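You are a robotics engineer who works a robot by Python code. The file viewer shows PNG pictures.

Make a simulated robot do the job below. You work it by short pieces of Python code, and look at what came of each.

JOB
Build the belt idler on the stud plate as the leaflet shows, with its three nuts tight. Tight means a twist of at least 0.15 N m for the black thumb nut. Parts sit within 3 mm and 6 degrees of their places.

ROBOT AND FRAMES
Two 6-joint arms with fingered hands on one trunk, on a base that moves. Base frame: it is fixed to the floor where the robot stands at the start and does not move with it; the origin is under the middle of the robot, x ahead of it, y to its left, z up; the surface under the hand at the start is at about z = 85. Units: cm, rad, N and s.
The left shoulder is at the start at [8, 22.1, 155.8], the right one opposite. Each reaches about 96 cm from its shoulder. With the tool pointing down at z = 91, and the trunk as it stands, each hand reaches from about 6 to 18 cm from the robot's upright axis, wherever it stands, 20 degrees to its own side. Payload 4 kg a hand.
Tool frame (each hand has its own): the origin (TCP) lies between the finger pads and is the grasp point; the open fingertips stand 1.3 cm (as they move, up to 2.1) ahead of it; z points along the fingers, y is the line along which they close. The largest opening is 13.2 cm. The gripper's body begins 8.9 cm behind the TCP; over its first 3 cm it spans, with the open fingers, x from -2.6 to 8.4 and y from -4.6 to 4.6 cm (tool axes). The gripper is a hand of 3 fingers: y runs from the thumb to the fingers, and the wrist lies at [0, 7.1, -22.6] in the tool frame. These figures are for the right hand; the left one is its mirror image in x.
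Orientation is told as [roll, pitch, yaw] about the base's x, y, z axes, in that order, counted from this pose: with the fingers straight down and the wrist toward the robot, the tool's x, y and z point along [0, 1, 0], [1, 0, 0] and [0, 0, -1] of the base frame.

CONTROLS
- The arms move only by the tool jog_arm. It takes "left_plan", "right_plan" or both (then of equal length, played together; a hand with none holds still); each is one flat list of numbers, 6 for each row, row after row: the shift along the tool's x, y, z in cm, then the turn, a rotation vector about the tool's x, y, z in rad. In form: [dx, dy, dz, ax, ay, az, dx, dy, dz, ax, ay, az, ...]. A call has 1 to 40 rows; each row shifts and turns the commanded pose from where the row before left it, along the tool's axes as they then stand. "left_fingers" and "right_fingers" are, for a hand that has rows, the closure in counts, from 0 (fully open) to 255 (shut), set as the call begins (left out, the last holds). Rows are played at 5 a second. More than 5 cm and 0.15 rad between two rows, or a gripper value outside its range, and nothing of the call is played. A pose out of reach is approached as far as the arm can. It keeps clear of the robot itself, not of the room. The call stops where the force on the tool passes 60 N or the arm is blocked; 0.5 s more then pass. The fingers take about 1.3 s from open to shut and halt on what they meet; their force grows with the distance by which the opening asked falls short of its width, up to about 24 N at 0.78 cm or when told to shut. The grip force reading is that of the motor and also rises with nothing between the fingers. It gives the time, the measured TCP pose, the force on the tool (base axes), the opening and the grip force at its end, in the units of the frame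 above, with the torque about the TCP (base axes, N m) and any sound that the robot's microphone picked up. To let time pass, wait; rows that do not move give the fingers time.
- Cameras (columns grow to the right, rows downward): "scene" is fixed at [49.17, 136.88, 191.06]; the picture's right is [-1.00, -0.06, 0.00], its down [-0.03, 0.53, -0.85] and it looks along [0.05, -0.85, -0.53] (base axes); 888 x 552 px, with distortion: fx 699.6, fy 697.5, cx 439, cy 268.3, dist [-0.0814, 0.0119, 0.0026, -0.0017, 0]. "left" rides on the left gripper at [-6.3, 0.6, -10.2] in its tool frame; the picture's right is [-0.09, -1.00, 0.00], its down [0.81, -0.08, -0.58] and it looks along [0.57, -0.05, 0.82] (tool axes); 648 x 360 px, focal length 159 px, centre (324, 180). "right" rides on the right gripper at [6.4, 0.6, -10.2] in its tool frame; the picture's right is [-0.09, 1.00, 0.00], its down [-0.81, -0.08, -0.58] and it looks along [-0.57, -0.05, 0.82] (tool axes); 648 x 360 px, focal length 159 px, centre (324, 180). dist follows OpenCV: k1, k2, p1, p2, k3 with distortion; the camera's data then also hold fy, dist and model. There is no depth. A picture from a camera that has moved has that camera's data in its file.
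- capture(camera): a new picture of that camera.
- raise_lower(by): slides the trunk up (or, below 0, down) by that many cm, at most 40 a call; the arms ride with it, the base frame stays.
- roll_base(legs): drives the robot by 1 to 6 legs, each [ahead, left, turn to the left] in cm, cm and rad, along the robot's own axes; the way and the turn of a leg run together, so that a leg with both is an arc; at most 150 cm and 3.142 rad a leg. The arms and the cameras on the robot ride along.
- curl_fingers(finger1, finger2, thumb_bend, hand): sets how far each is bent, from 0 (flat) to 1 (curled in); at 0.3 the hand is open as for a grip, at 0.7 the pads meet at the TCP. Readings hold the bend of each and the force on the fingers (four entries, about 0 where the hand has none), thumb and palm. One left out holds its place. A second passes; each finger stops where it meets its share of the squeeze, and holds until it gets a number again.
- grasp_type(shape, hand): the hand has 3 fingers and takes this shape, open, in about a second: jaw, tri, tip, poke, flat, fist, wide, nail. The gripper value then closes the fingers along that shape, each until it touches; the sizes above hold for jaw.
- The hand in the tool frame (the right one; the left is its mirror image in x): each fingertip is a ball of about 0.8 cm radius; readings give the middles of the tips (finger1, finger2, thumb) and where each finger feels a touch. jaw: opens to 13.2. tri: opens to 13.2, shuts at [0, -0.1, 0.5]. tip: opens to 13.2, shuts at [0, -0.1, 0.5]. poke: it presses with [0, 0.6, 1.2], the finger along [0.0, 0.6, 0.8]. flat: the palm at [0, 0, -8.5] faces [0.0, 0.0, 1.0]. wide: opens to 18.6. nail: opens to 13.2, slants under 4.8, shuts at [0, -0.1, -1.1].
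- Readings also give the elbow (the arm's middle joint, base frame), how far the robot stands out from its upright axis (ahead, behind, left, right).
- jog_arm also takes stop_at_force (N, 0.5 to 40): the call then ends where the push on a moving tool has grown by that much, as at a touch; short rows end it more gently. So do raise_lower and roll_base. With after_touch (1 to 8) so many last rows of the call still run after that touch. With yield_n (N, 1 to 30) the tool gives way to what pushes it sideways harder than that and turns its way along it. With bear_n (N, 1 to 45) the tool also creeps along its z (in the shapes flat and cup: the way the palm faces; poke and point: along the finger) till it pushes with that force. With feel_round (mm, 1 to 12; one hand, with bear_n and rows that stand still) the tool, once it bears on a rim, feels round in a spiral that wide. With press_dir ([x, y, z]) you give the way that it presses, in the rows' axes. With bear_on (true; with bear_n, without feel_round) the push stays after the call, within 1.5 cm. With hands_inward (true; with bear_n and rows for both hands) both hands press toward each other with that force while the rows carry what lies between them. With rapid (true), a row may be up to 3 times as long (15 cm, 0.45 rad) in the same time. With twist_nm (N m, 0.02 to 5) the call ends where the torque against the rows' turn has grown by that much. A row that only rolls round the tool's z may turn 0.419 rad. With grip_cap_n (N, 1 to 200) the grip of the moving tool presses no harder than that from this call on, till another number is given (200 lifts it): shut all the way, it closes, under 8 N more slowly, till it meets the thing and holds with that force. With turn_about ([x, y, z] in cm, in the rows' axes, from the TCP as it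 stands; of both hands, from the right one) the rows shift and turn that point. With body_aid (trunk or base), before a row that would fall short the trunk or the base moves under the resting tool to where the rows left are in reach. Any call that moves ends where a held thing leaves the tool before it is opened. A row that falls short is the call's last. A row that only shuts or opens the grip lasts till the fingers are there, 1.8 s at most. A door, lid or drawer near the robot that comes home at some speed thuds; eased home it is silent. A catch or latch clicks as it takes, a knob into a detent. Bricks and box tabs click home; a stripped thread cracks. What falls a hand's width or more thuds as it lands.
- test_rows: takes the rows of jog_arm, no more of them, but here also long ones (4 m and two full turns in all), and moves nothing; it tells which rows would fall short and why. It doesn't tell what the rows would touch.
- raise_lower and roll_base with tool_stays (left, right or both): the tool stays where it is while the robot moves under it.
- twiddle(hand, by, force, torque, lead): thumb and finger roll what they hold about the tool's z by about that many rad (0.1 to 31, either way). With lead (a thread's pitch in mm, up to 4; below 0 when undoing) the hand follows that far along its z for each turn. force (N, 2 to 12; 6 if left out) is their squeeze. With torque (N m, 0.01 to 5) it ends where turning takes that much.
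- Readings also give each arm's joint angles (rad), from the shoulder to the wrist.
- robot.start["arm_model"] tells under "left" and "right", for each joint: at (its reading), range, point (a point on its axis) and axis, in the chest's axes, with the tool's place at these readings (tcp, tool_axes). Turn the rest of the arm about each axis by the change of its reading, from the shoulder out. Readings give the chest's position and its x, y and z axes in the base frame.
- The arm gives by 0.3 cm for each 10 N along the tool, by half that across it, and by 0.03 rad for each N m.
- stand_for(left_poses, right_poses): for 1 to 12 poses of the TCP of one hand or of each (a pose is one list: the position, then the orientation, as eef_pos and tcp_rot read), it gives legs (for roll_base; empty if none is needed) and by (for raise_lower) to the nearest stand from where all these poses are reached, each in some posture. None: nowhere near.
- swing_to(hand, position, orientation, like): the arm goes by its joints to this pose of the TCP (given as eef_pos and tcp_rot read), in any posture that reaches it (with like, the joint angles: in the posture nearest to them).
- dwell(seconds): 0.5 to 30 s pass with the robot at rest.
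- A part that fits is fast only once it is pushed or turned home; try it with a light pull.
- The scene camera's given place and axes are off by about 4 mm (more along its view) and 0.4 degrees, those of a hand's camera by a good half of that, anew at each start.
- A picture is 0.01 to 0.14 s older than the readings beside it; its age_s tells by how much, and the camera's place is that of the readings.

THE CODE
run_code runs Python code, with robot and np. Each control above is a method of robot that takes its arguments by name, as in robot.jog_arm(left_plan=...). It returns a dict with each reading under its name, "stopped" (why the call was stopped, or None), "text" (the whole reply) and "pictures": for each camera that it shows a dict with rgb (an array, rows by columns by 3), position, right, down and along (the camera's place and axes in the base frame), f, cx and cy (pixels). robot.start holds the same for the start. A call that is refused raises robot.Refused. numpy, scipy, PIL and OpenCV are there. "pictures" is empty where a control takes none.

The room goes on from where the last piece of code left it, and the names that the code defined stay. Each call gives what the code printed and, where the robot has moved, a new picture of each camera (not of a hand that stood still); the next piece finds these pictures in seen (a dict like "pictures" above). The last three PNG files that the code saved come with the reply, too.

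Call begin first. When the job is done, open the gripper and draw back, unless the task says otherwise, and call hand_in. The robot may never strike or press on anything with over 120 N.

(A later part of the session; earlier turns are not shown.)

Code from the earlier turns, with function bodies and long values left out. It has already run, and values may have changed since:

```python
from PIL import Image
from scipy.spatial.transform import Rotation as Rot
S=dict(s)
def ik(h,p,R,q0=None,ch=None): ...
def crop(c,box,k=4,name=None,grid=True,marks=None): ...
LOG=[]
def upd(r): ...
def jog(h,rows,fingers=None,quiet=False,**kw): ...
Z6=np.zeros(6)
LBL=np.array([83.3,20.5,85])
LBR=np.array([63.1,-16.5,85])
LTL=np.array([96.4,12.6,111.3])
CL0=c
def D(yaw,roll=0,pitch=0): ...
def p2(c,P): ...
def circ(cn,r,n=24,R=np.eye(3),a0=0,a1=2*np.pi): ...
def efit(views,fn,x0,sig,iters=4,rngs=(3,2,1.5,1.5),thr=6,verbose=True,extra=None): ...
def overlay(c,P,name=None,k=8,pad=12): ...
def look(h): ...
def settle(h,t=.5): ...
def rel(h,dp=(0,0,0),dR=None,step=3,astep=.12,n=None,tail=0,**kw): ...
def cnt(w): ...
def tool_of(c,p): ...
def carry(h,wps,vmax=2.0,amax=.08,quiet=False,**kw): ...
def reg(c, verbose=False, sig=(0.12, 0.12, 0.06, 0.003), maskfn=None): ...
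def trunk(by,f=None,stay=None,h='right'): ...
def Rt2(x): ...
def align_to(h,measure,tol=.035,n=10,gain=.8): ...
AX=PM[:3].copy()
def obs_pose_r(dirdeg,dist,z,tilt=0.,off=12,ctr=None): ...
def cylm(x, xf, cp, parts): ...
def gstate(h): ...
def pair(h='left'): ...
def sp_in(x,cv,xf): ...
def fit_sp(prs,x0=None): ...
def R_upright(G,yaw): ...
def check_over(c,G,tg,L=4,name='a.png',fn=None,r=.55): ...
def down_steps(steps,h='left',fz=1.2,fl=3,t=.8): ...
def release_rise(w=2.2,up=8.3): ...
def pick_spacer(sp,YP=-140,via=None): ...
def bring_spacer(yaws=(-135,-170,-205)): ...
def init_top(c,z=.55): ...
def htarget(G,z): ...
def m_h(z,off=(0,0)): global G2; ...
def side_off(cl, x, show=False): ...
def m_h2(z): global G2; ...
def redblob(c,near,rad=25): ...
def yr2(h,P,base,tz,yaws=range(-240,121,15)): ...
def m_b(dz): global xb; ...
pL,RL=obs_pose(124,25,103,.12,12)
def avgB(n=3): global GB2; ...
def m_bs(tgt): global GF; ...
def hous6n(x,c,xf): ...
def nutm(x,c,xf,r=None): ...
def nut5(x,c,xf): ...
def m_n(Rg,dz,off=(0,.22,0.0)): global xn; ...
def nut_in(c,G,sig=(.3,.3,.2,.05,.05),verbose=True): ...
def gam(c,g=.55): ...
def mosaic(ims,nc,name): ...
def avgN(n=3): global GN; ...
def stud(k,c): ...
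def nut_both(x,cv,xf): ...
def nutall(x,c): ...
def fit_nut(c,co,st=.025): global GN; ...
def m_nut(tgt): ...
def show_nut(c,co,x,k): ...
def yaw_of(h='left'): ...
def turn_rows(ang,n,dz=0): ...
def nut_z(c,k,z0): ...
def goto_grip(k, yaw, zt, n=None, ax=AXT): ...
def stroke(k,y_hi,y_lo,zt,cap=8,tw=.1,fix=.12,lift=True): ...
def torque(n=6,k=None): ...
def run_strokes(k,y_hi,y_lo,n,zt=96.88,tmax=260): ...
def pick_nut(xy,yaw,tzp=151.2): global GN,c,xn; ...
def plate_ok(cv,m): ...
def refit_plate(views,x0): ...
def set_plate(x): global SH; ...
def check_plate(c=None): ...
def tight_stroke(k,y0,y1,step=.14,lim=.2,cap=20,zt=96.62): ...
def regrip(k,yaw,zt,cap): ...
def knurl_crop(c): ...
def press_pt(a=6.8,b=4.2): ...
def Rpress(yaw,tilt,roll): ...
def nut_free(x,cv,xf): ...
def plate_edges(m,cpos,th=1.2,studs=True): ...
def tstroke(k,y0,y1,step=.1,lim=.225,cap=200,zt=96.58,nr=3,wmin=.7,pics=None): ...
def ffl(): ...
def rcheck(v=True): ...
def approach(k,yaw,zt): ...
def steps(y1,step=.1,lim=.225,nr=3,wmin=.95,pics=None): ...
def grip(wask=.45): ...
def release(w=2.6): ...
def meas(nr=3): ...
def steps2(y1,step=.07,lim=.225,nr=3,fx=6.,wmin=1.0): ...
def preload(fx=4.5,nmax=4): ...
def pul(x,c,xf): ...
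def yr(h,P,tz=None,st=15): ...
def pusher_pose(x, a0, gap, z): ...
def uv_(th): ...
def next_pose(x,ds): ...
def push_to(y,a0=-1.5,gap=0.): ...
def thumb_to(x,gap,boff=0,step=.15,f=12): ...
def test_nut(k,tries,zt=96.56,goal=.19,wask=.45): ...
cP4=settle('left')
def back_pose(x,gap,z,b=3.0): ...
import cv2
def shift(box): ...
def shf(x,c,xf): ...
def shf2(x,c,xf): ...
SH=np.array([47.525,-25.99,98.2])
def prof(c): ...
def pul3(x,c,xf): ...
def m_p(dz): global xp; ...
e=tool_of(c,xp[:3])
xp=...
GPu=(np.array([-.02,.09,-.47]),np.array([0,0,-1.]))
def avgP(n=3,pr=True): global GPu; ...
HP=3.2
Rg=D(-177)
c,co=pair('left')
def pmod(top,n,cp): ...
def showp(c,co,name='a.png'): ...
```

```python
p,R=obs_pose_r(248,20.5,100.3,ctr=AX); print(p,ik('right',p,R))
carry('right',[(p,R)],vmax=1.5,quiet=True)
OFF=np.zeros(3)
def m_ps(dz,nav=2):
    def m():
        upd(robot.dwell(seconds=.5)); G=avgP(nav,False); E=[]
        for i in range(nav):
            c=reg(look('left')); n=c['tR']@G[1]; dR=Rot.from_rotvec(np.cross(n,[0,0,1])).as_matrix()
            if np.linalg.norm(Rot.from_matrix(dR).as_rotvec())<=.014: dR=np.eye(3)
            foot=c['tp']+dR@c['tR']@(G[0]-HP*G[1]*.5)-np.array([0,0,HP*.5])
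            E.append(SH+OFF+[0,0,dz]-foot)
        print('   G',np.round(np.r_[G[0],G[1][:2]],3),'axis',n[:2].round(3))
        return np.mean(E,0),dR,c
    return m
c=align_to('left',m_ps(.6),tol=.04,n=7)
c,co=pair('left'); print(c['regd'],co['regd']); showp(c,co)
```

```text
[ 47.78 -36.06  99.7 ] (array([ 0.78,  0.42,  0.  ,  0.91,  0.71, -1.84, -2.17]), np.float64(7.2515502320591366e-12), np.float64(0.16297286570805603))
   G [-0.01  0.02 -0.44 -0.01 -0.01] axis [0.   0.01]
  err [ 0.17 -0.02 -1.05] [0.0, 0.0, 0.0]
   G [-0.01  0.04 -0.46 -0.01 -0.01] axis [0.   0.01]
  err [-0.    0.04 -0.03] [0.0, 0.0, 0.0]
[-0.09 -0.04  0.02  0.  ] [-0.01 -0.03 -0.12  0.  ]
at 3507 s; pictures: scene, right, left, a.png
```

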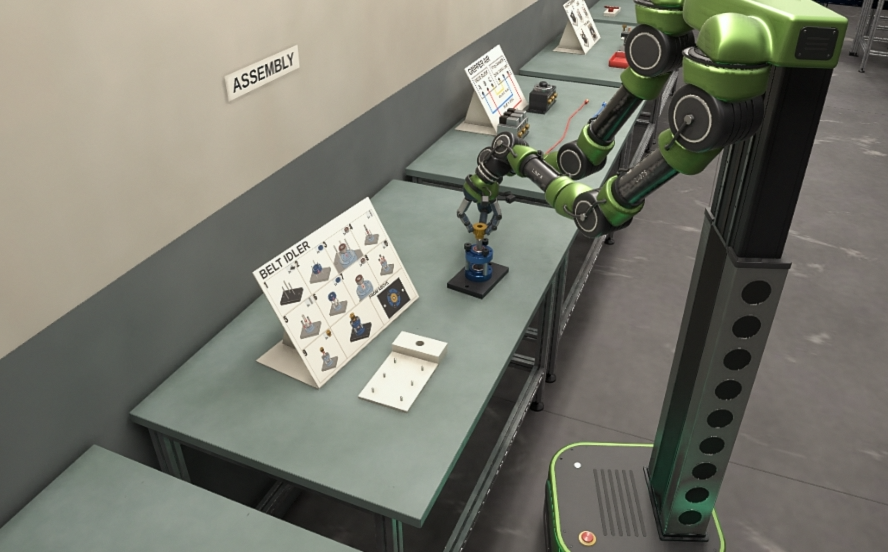

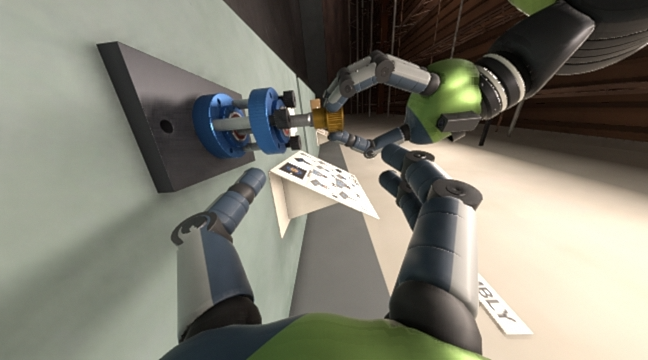

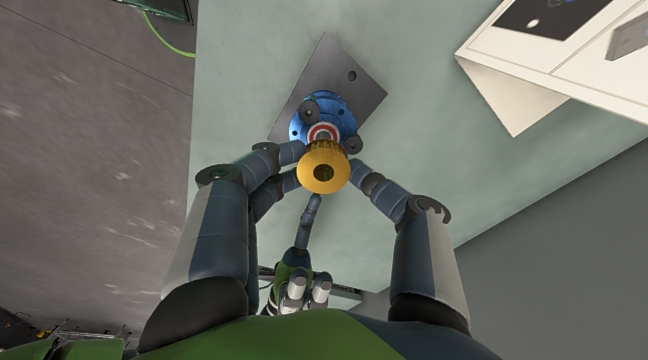

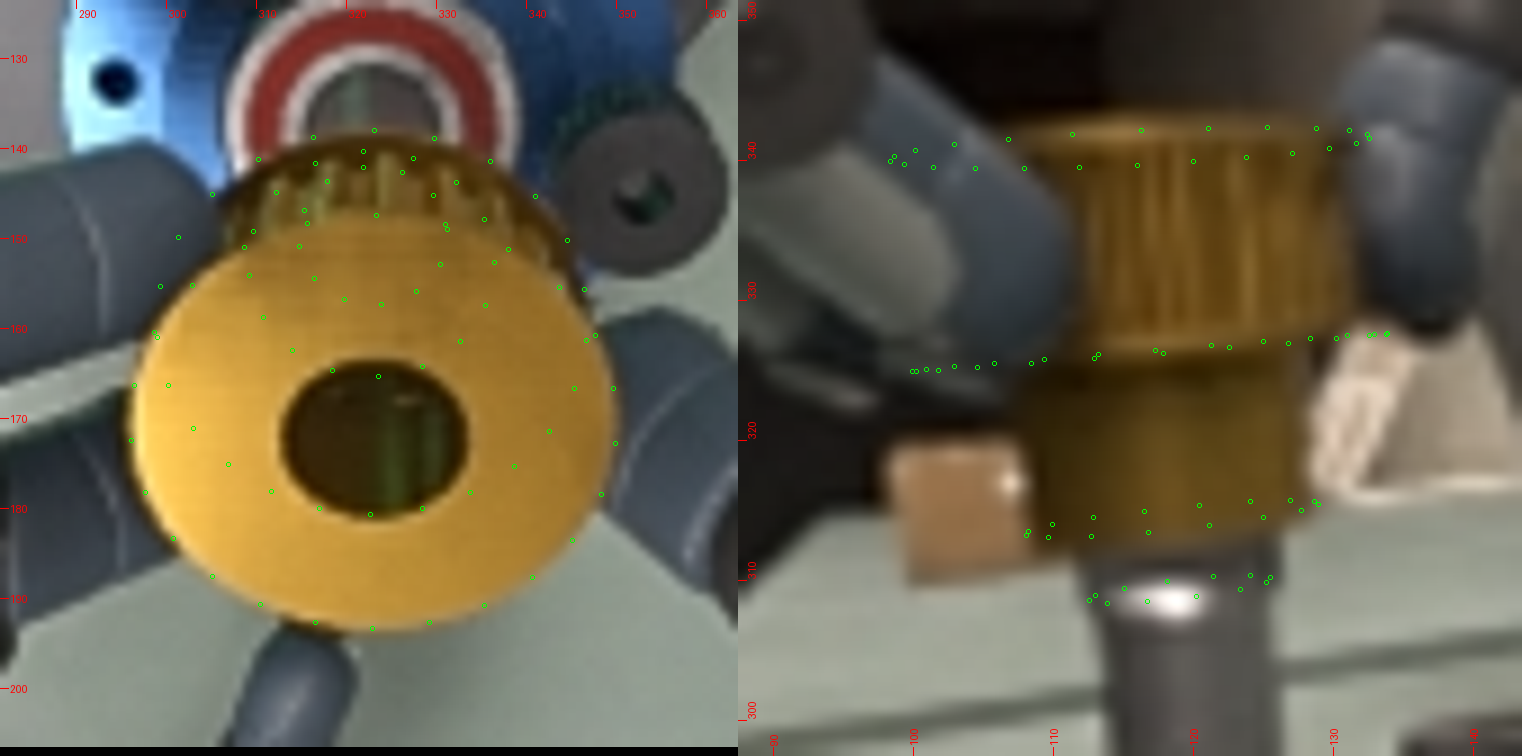

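```python
def side_off(n=4,show=None):
    L=[]
    for i in range(n):
        co=reg(look('right')); cp=co['position']; d=(SH-cp)[:2]; d/=np.linalg.norm(d); s=np.array([d[1],-d[0],0])
        c=reg(look('left')); top=c['tp']+c['tR']@GPu[0]; nn=c['tR']@GPu[1]; foot=top-HP*nn
        def fh(x,cv,xf): return cylm(np.r_[foot+s*x[0]+[0,0,1.0],0,0],np.r_[foot+[0,0,1.0],0,0],cv['position'],[('side',.1,.95,x[1])])
        def fs(x,cv,xf): return cylm(np.r_[SH+s*x[0],0,0],np.r_[SH,0,0],cv['position'],[('side',.25,1.3,x[1])])
        a=efit([co],fh,[0,1.18],[.2,.1],verbose=False); b=efit([co],fs,[0,.75],[.2,.1],verbose=False)
        L.append([(foot-SH)@s+a[0]-b[0],(foot-SH)@s,a[0],b[0],a[1],b[1],(foot-SH)@np.r_[d,0],foot[2]-SH[2]])
    m=np.mean(L,0); print('dir',s[:2].round(2),'hub-shaft %.3f (left cam says %.3f) hub res %.3f shaft res %.3f radii %.3f %.3f along %.3f gap %.2f'%tuple(m),'sd',np.std(L,0)[:2].round(3))
    im=overlay(co,np.vstack([fh(a,co,a)[0],fs(b,co,b)[0]]),k=16,pad=12).rotate(90,expand=True)
    return s,m,im
s1,m1_,im1=side_off()
p,R=obs_pose_r(205,21,100.3,ctr=AX); q,e,m=ik('right',p,R); print(p,q,e,m)
pm,Rm=obs_pose_r(226,22,100.3,ctr=AX)
carry('right',[(pm,Rm)],vmax=1.5,quiet=True); upd(robot.dwell(seconds=.5)); s2,m2_,im2=side_off()
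mosaic([im1,im2],2,'a.png')
```

```text
dir [ 0.92 -0.4 ] hub-shaft -0.006 (left cam says 0.007) hub res -0.004 shaft res 0.010 radii 1.172 0.720 along -0.052 gap 0.63 sd [0. 0.]
[ 40.39 -33.78  99.7 ] [ 1.04 -0.22  0.    1.69  0.86 -1.6  -1.73] 6.101444200388222e-14 0.41129005911247063
dir [ 0.71 -0.7 ] hub-shaft 0.000 (left cam says 0.050) hub res 0.001 shaft res 0.050 radii 1.144 0.698 along -0.066 gap 0.63 sd [0. 0.]
at 3509 s; pictures: scene, right, a.png
```

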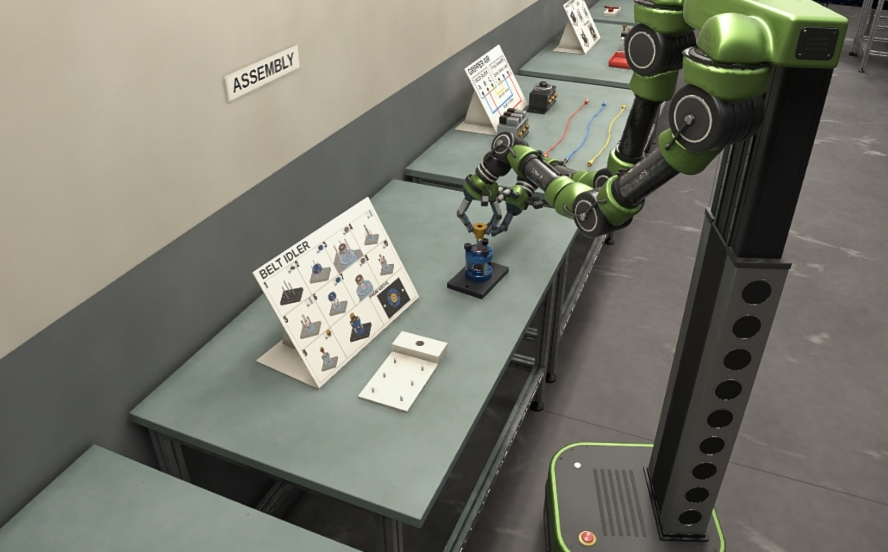

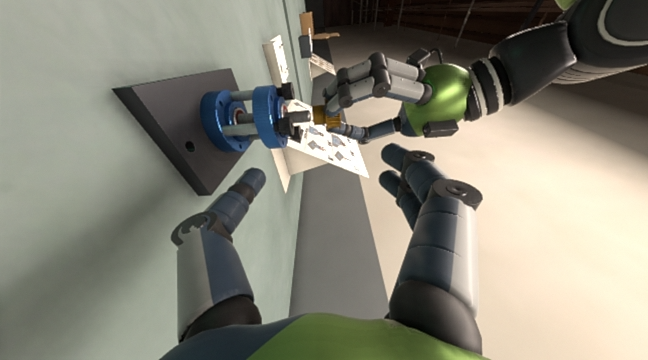

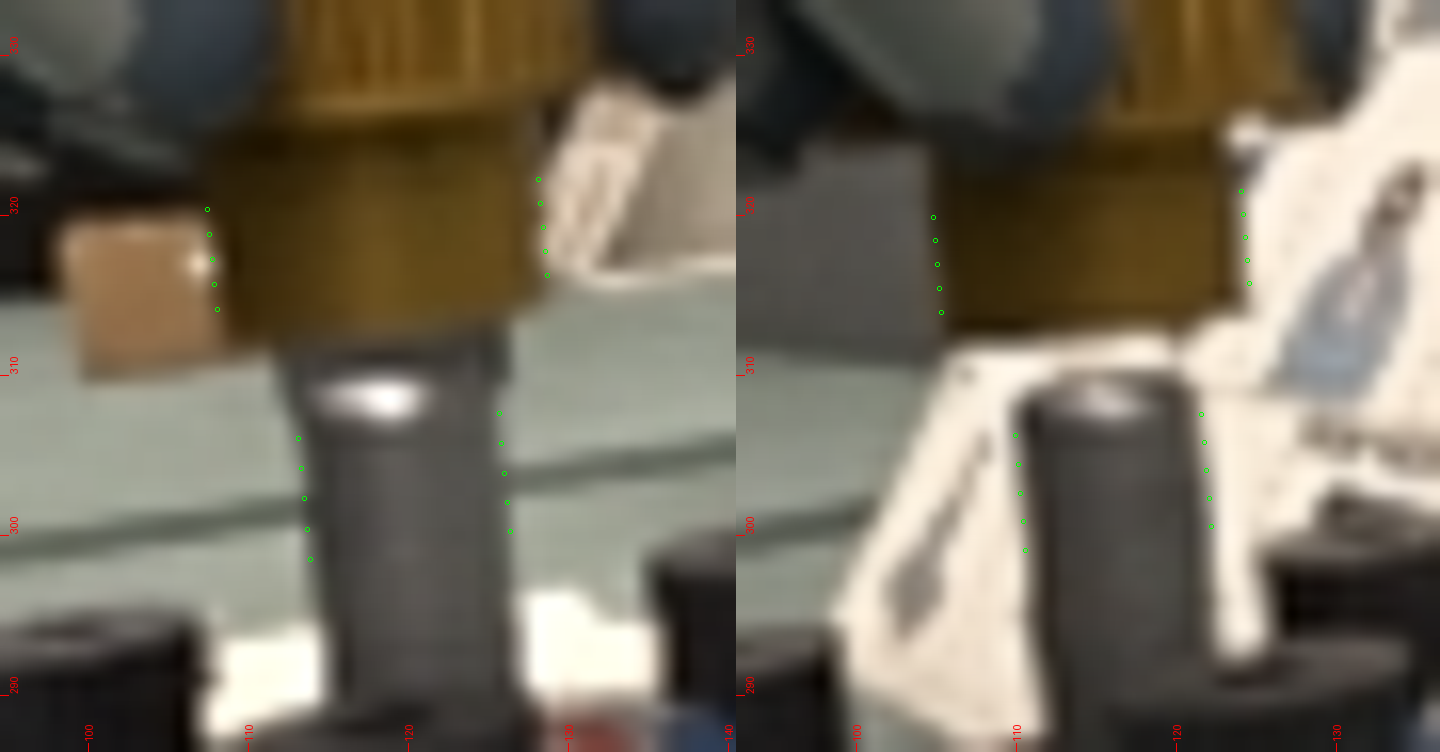

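```python
r=upd(robot.dwell(seconds=1)); print(r['left_mean force'])
ok=down_steps([.25,.15,.15,.15,.15,.2],h='left',fz=1.2,fl=3)
avgP(2); c,co=pair('left'); showp(c,co)
```

```text
[-0.16, 0.04, -0.64]
  down 0.25 z 101.25 F [ 0.03 -0.13 -0.64] [12.1, 11.8, 0.0, 0.1, 22.4, 0.0]  []
  down 0.40 z 101.12 F [ 0.2  -0.17 -0.48] [12.0, 11.7, 0.0, 0.1, 22.3, 0.1]  []
  down 0.55 z 101.09 F [-0.09  0.   -0.83] [12.0, 11.9, 0.0, 0.1, 22.3, 0.1]  []
  down 0.70 z 100.91 F [ 0.01 -0.43 -0.39] [12.0, 11.8, 0.0, 0.1, 22.3, 0.1]  []
  down 0.85 z 100.65 F [-0.24  0.01 -0.33] [12.1, 11.7, 0.1, 0.1, 22.2, 0.0]  []
  down 1.05 z 100.49 F [-0.35 -0.09 -0.29] [12.1, 11.8, 0.1, 0.1, 22.2, 0.0]  []
P in hand [-0.03, 0.046, -0.456, -0.0, -0.003, -1.0] [12.1 11.8 22.2] 3.02
at 3520 s; pictures: scene, right, left, a.png
```

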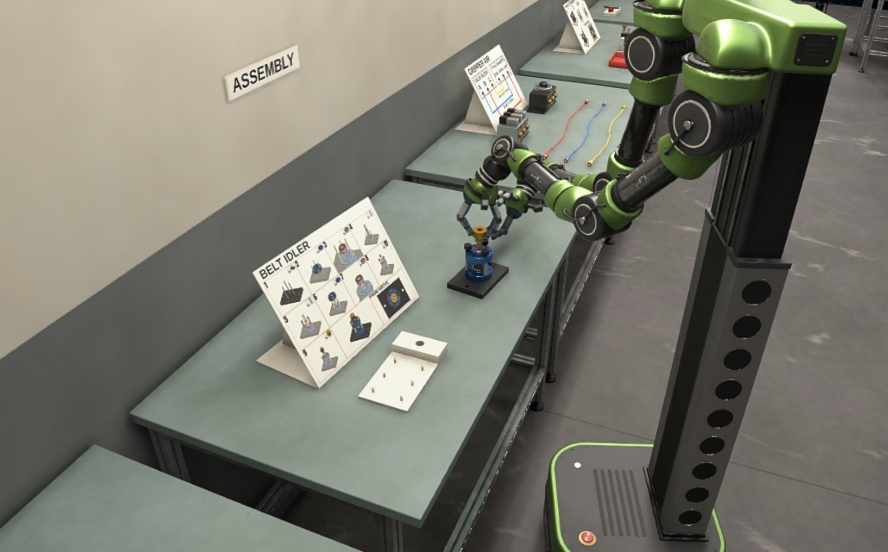

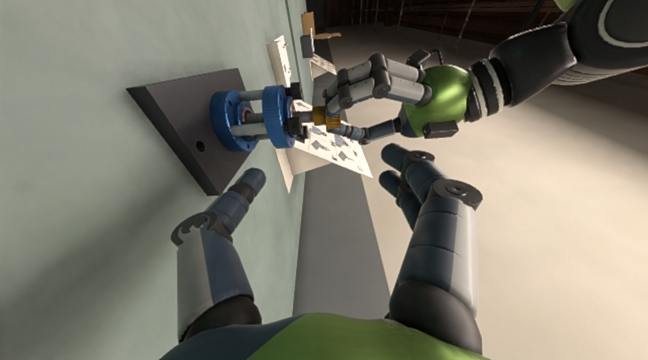

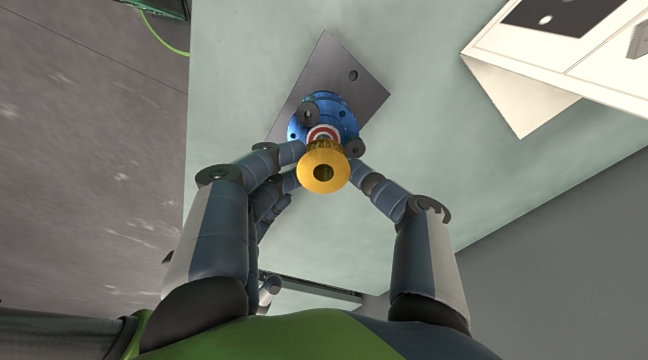

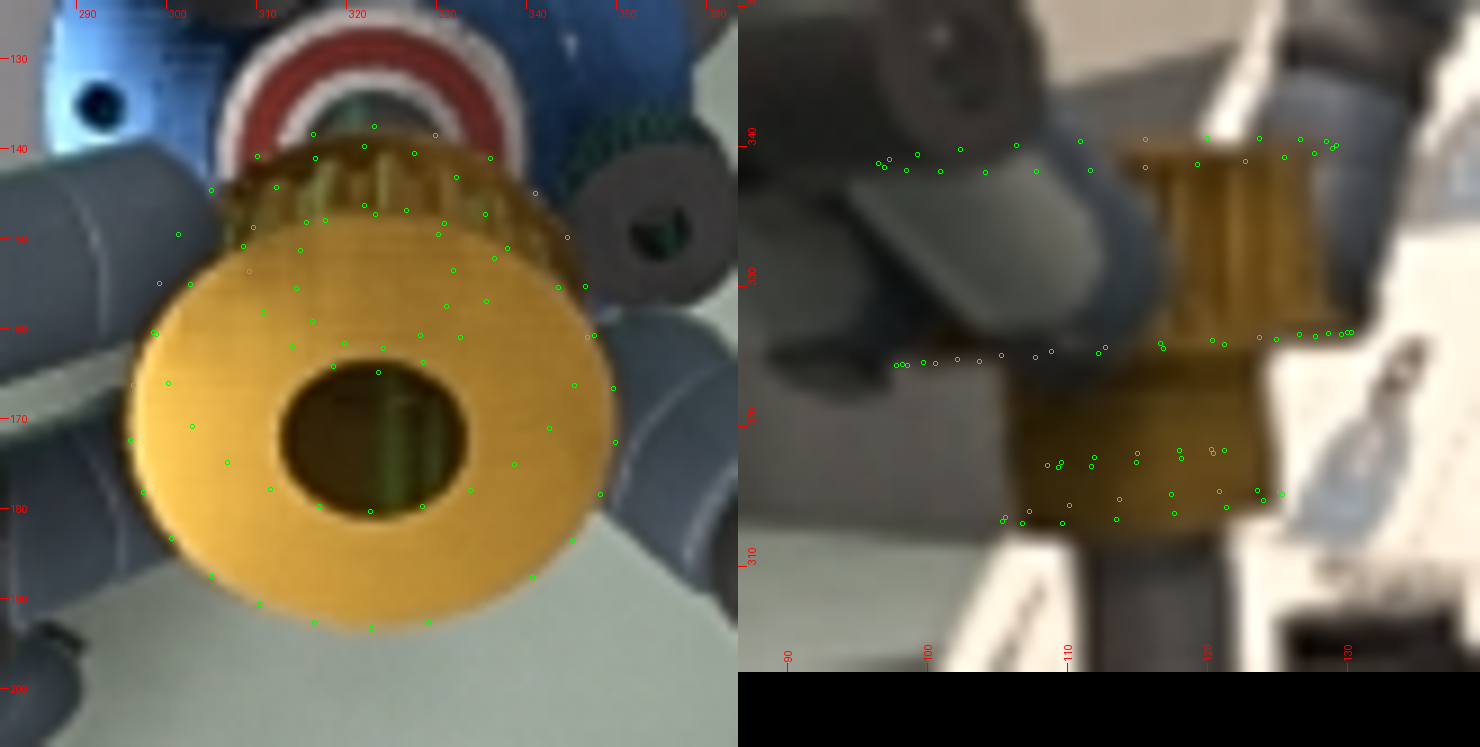

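```python
ok=down_steps([.4,.4,.4,.4,.3,.2,.15,.1,.1,.1,.1,.1,.1],h='left',fz=1.5,fl=3.5)
avgP(2); c,co=pair('left'); top=c['tp']+c['tR']@GPu[0]; print('top',top,'foot z',top[2]-3.3); showp(c,co)
```

```text
down 0.40 z 100.04 F [-0.34  0.01 -0.4 ] [12.1, 11.8, 0.0, 0.1, 22.1, 0.1]  []
  down 0.80 z 99.66 F [ 0.09  0.05 -0.83] [12.1, 11.8, 0.1, 0.0, 22.1, 0.1]  []
  down 1.20 z 99.28 F [ 0.18 -0.24 -0.44] [11.9, 11.8, 0.0, 0.0, 22.3, 0.0]  []
  down 1.60 z 98.97 F [ 0.    0.28 -0.54] [12.2, 11.8, 0.0, 0.0, 22.2, 0.0]  []
  down 1.90 z 98.61 F [-0.07 -0.05 -0.47] [12.2, 11.8, 0.1, 0.0, 22.3, 0.0]  []
  down 2.10 z 98.35 F [-0.21 -0.2  -0.74] [12.0, 11.9, 0.0, 0.0, 22.3, 0.0]  []
  down 2.25 z 98.34 F [-0.19 -0.16 -0.26] [12.3, 11.8, 0.1, 0.0, 22.1, 0.1]  []
  down 2.35 z 98.10 F [ 0.09 -0.25 -0.29] [12.2, 11.8, 0.1, 0.0, 22.3, 0.0]  []
  down 2.45 z 98.12 F [-0.2   0.32 -0.31] [12.5, 11.7, 0.0, 0.0, 22.4, 0.0]  []
  down 2.55 z 98.08 F [0.21 0.09 2.31] [12.7, 11.6, 0.1, 0.0, 22.8, 0.1]  []
P in hand [-0.006, -0.021, -0.477, 0.005, -0.009, -1.0] [12.7 11.6 22.8] 3.03
top [ 47.5  -26.04  98.54] foot z 95.23802229731686
at 3537 s; pictures: scene, right, left, a.png
```

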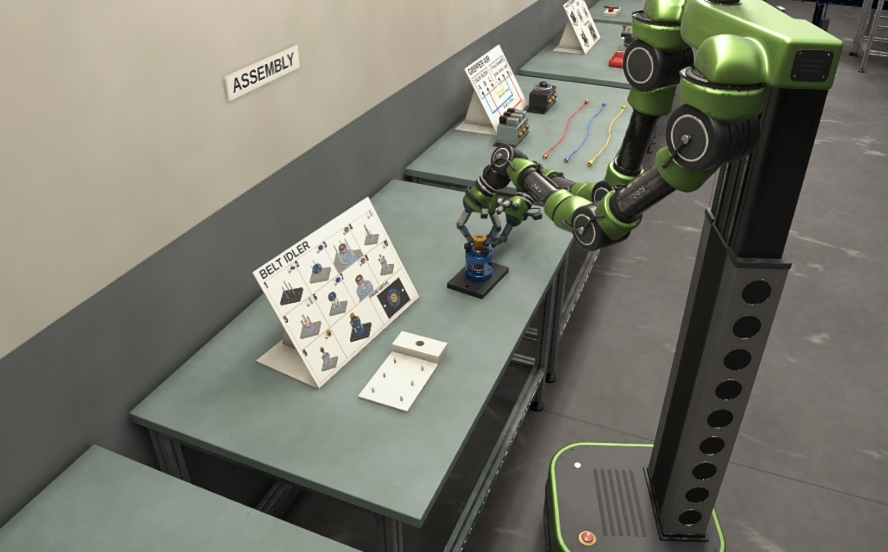

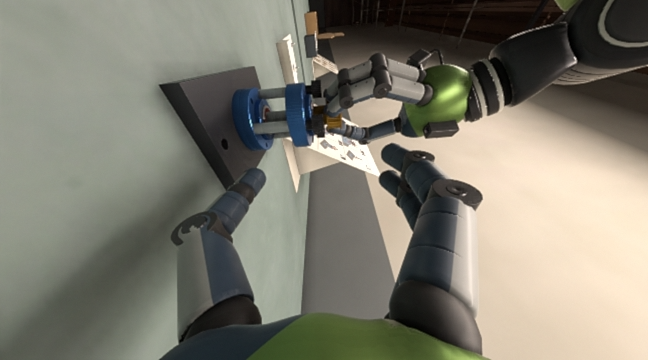

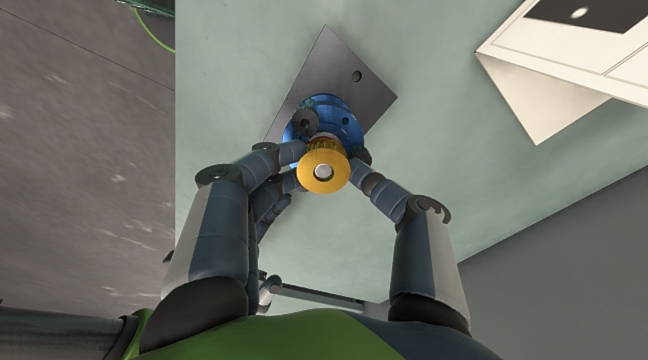

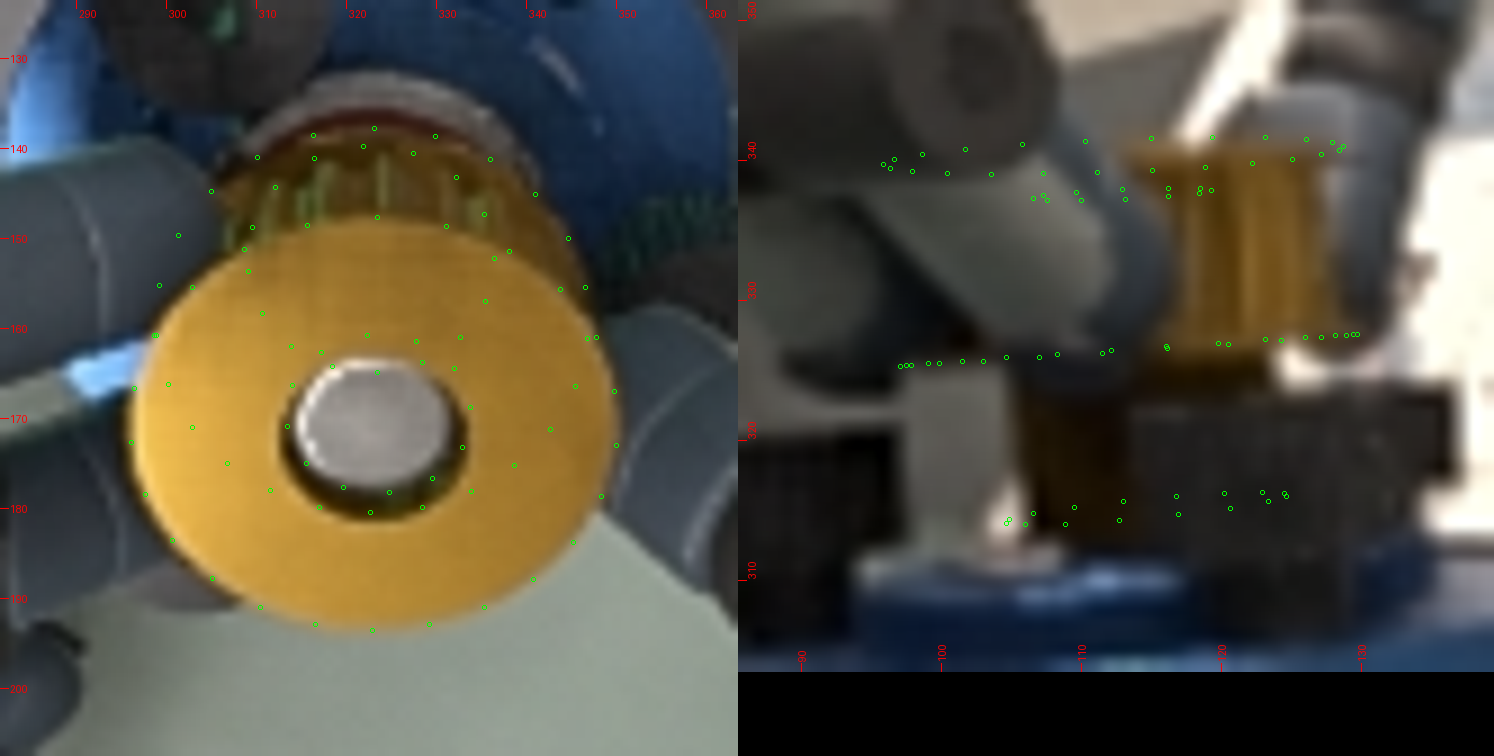

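```python
ok=down_steps([.1,.1],h='left',fz=6,fl=4); avgP(1)
r=trunk(.12,h='left')
jog('left',[Z6]*6,fingers=cnt(5.5)); gstate('left')
assert ffl().max()<1
rel('left',[0,0,5],step=.8,stop_at_force=3,tail=1)
c,co=pair('left')
xq=efit([c],pul3,[*SH[:2],98.5,0,0],[.3,.3,.3,.05,.05]); print(xq[:2]-SH[:2])
uv=p2(co,np.array([np.r_[SH[:2],92.5]]))[0]
crop(co,(uv[0]-75,uv[1]-55,uv[0]+70,uv[1]+55),8,grid=False).rotate(90,expand=True).save('a.png')
```

```text
down 0.10 z 98.14 F [-0.2   0.3   5.96] [13.3, 13.1, 0.1, 0.0, 23.9, 0.0]  ['heard: snap']
  down 0.20 z 98.14 F [-0.28 -0.32  6.71] [13.0, 13.3, 0.1, 0.0, 24.1, 0.1]  []
P in hand [-0.015, 0.001, -0.53, 0.006, -0.011, -1.0] [13.  13.3 24.1] 3.06
left t 3540.9 pos [ 47.46 -26.07  98.03] rot [-0.002, 0.0, -3.094] F [-0.1, -0.1, 6.4] M [0.01, 0.07, 0.03] w 3.06 gf 23.8 stop None
left t 3543.8 pos [ 47.51 -26.08  98.1 ] rot [-0.004, 0.002, -3.094] F [-0.5, 0.8, -0.7] M [0.01, 0.0, 0.02] w 5.48 gf 0.1 stop None
   tips [[-1.21, 3.49, 0.53], [1.21, 3.61, 0.47], [0.01, -3.7, 0.33]] F [0.1, 0.0, 0.0, 0.0, 0.0, 0.1] gf 0.1 w 5.48 touch [[-0.73, 1.65, 0.55], [0.85, 1.58, 0.56], [-0.08, -1.64, 0.32]]
left t 3546.3 pos [ 47.56 -26.08 102.65] rot [-0.002, 0.002, -3.094] F [0.2, 0.4, -0.2] M [0.01, 0.02, 0.02] w 5.48 gf 0.0 stop None
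fit [47.54, -26.062, 98.591, -0.007, 0.017] 
 sd [0.008, 0.025, 0.064, 0.018, 0.018] n 54 / 60 cost 13.2
[ 0.01 -0.07]
at 3547 s; pictures: scene, left, a.png
```

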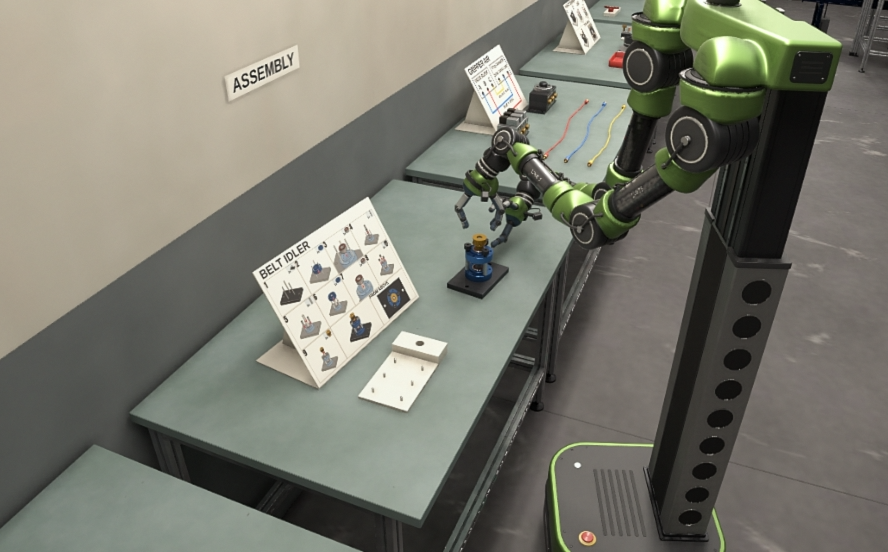

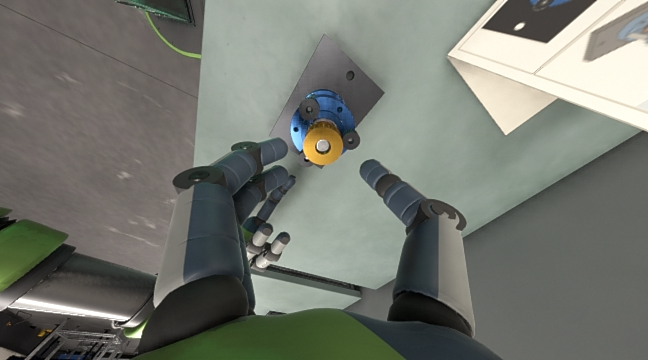

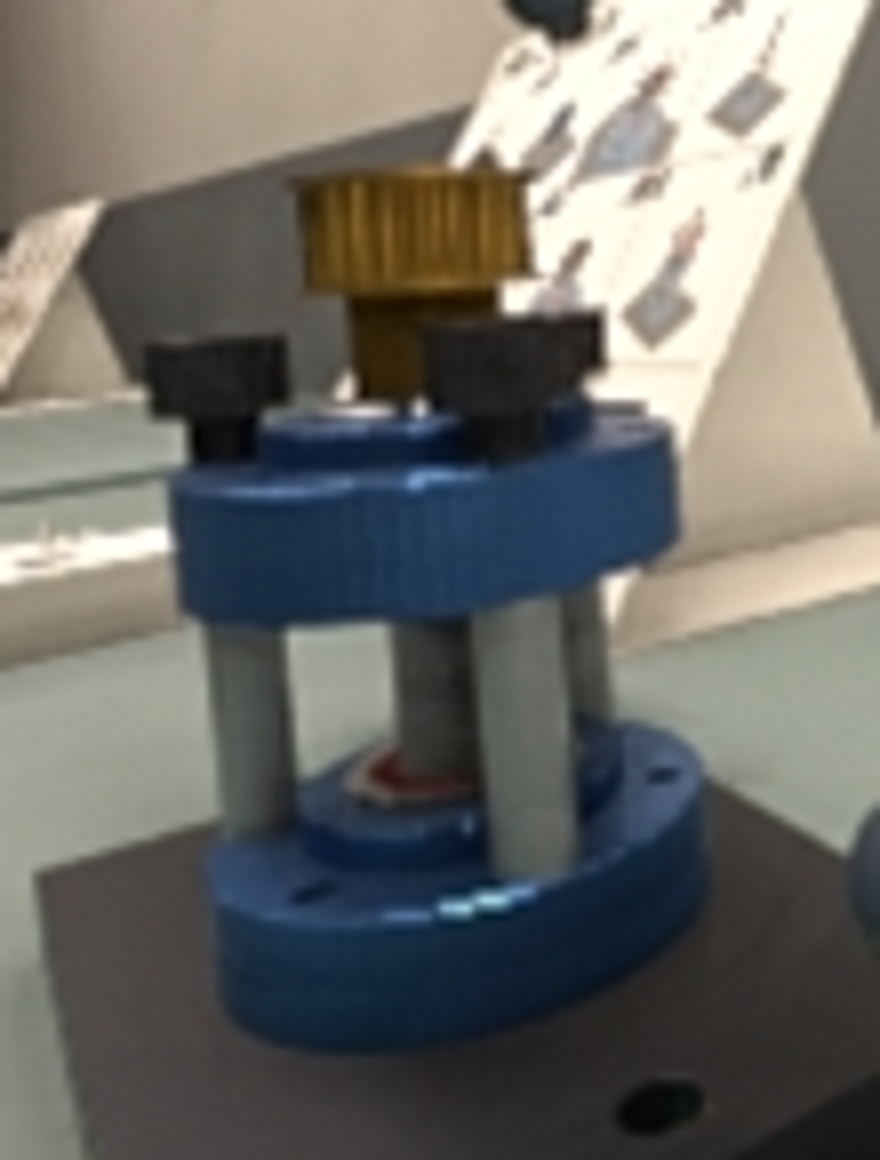

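```python
import re
print(len(LOG))
for i,t in enumerate(LOG):
    if 'heard' in t:
        L=t.split('\n'); g=lambda k:[l.split(': ',1)[1] for l in L if l.startswith(k)]
        print(i,g('time'),[l for l in L if 'heard' in l],'L',g('left_eef_pos'),g('left_wrist_force'),g('left_gripper_width'),'R',g('right_eef_pos'),g('right_wrist_force'),g('right_gripper_width'))
```

```text
1596
66 ['127.9'] ['heard: thud'] L ['[41.38, -14.07, 95.08]'] ['[0.2, -0.2, 0.6]'] ['1.51'] R ['[50.28, -49.72, 101.27]'] ['[-0.2, -1.0, 0.5]'] ['2.66']
at 3547 s; pictures: none, as the robot has not moved
```

```python
import ast
def rd(t):
    d={}
    for l in t.split('\n'):
        if ': ' in l:
            k,v=l.split(': ',1)
            try: d[k]=ast.literal_eval(v)
            except Exception: d[k]=v
    return d
for i,t in enumerate(LOG):
    d=rd(t)
    if not isinstance(d.get('time'),(int,float)) or d['time']>1400: continue
    for h in ('left','right'):
        F=d.get(h+'_wrist_force')
        if F and F[2]>2.2: print(i,d['time'],h,d[h+'_eef_pos'],F,d[h+'_gripper_width'],[k for k in d if k in('stopped','heard')])
```

```text
70 136.7 right [51.38, -50.38, 86.45] [-0.3, 0.2, 2.3] 6.67 []
91 186.2 right [47.46, -26.18, 87.93] [-1.1, 1.2, 2.7] 6.7 []
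92 188.0 right [47.47, -26.18, 87.9] [-1.3, 0.7, 5.1] 6.7 []
138 293.5 right [47.61, -26.09, 90.39] [-0.5, -1.0, 6.5] 2.86 []
139 295.5 right [47.62, -26.1, 90.39] [0.0, 0.0, 4.3] 2.86 []
145 307.9 right [47.54, -26.15, 90.68] [0.2, 0.9, 2.7] 1.14 []
146 309.7 right [47.55, -26.17, 90.69] [-0.4, 0.9, 7.0] 1.08 []
147 311.0 right [47.55, -26.16, 90.68] [-0.9, 0.2, 8.2] 1.28 []
148 312.6 right [47.54, -26.14, 90.66] [-1.2, 1.6, 13.6] 1.29 []
210 455.4 left [48.27, -25.75, 97.5] [-0.8, 0.2, 4.4] 0.43 []
211 456.8 left [48.18, -25.79, 97.5] [0.4, 0.2, 2.3] 0.43 []
414 1051.0 right [47.57, -26.1, 96.37] [0.5, 1.0, 2.7] 2.84 []
469 1187.2 left [46.22, -23.42, 96.65] [-0.6, -0.1, 2.4] 2.67 []
471 1191.6 left [46.11, -23.17, 96.71] [-3.9, -1.3, 3.1] 1.27 []
475 1199.9 left [46.18, -23.23, 96.67] [-2.2, -2.4, 2.5] 1.25 []
477 1205.2 left [46.18, -23.48, 96.74] [-0.4, -0.2, 2.9] 2.57 []
at 3547 s; pictures: none, as the robot has not moved
```

```python
names=[]
for k,v in list(globals().items()):
    if isinstance(v,dict) and 'rgb' in v and 'position' in v: names.append((k,np.round(v['position'],0).tolist()))
    elif isinstance(v,(list,tuple)) and v and isinstance(v[0],dict) and 'rgb' in v[0]: names.append((k,len(v),np.round(v[0]['position'],0).tolist()))
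print(names)
print(LBL,LBR,LTL,RL)
crop(cP4,(440,0,648,200),7,'a.png',grid=False)
```

```text
[('sc', [49.0, 137.0, 191.0]), ('c', [47.0, -20.0, 113.0]), ('CL0', [67.0, 6.0, 115.0]), ('VA', 10, [44.0, -32.0, 110.0]), ('VH', 3, [43.0, -58.0, 107.0]), ('VB', 3, [26.0, -59.0, 105.0]), ('VL', 5, [29.0, -11.0, 100.0]), ('vs', 7, [44.0, -21.0, 110.0]), ('CG0', [45.0, -59.0, 96.0]), ('CG1', [46.0, -55.0, 96.0]), ('CG2', [45.0, -59.0, 99.0]), ('CR', [42.0, -29.0, 101.0]), ('CLf', [36.0, -7.0, 97.0]), ('CRr', [41.0, -29.0, 108.0]), ('CLr', [36.0, -8.0, 96.0]), ('vb', 5, [26.0, -59.0, 105.0]), ('c2', [42.0, -29.0, 110.0]), ('VL2', 7, [44.0, -21.0, 110.0]), ('VT', 6, [54.0, 8.0, 113.0]), ('cc', [57.0, 19.0, 101.0]), ('c1', [57.0, 12.0, 105.0]), ('cR', [37.0, -46.0, 97.0]), ('c3', [58.0, 13.0, 110.0]), ('cc_', [48.0, -22.0, 110.0]), ('cPul1', [52.0, 1.0, 122.0]), ('cl', [46.0, -16.0, 110.0]), ('cr', [42.0, -29.0, 108.0]), ('cl2', [34.0, -6.0, 103.0]), ('cr2', [42.0, -29.0, 112.0]), ('vv', 2, [42.0, -29.0, 108.0]), ('cN0', [55.0, 18.0, 103.0]), ('co', [32.0, -42.0, 97.0]), ('cr_', [38.0, -38.0, 100.0]), ('cv', [32.0, -45.0, 104.0]), ('cR0', [40.0, -36.0, 96.0]), ('cP1', [54.0, -3.0, 116.0]), ('cP2', [47.0, 2.0, 116.0]), ('cP3', [55.0, -4.0, 107.0]), ('ca', [56.0, -20.0, 113.0]), ('cb', [54.0, -13.0, 110.0]), ('VP', 3, [54.0, -3.0, 116.0]), ('s0', [49.0, 137.0, 191.0]), ('cP4', [57.0, -3.0, 111.0]), ('VS', 5, [48.0, -17.0, 112.0]), ('cP5', [45.0, -1.0, 100.0]), ('cP6', [49.0, -1.0, 101.0]), ('cP7', [58.0, -2.0, 101.0])]
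[83.3 20.5 85. ] [ 63.1 -16.5  85. ] [ 96.4  12.6 111.3] [[ 0.93  0.04  0.37]
 [ 0.37 -0.11 -0.92]
 [-0.    0.99 -0.12]]
at 3547 s; pictures: a.png
```

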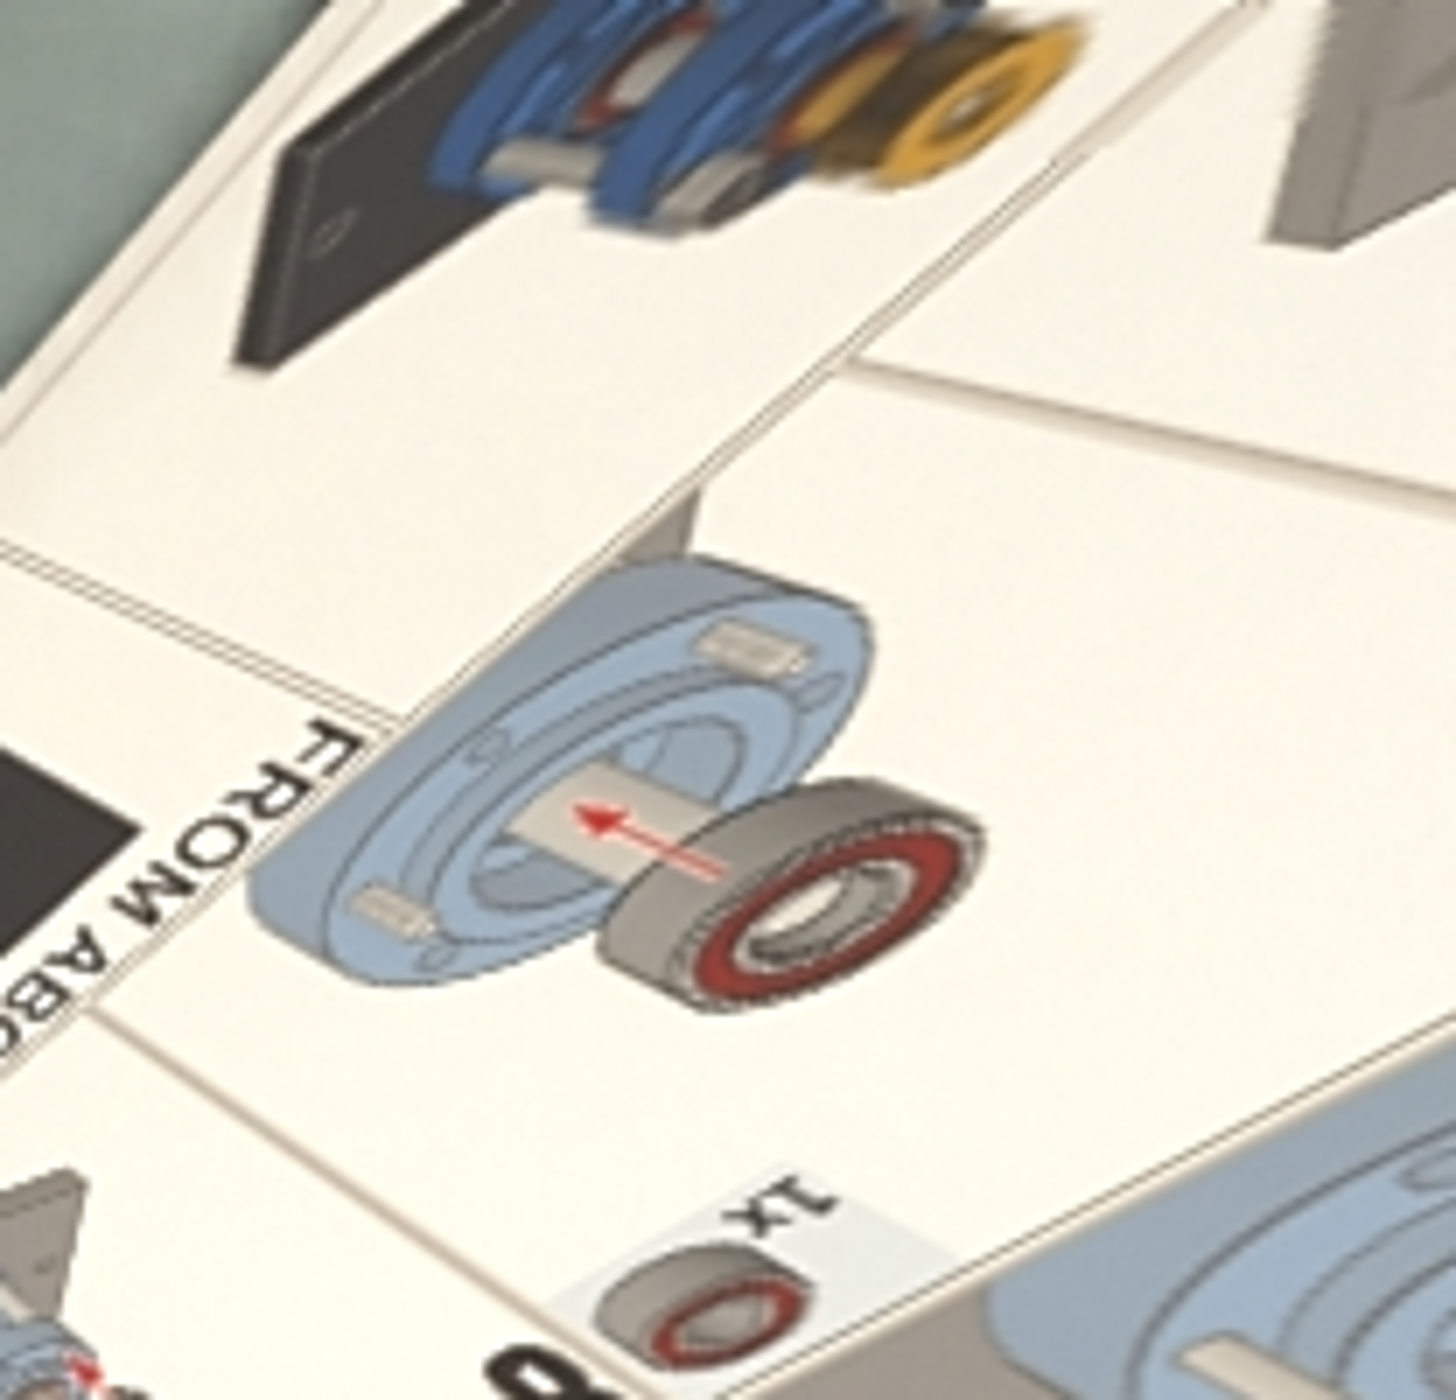

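```python
eu=(LBR-LBL)/np.linalg.norm(LBR-LBL); ev=(LTL-LBL); ev=ev-eu*(ev@eu); ev/=np.linalg.norm(ev)
def rect(c,u0,u1,v0,v1,k=80):
    U,V=np.meshgrid(np.arange(u0,u1,1/k),np.arange(v1,v0,-1/k)); P=LBL+U[...,None]*eu+V[...,None]*ev
    uv=p2(c,P.reshape(-1,3)).reshape(*U.shape,2).astype(np.float32)
    return Image.fromarray(cv2.remap(c['rgb'],uv[...,0],uv[...,1],cv2.INTER_LANCZOS4))
rect(cP4,0,42.2,0,30.5,38).save('a.png')
rect(CL0,0,42.2,0,30.5,38).save('b.png')
```

```text
at 3547 s; pictures: a.png, b.png
```

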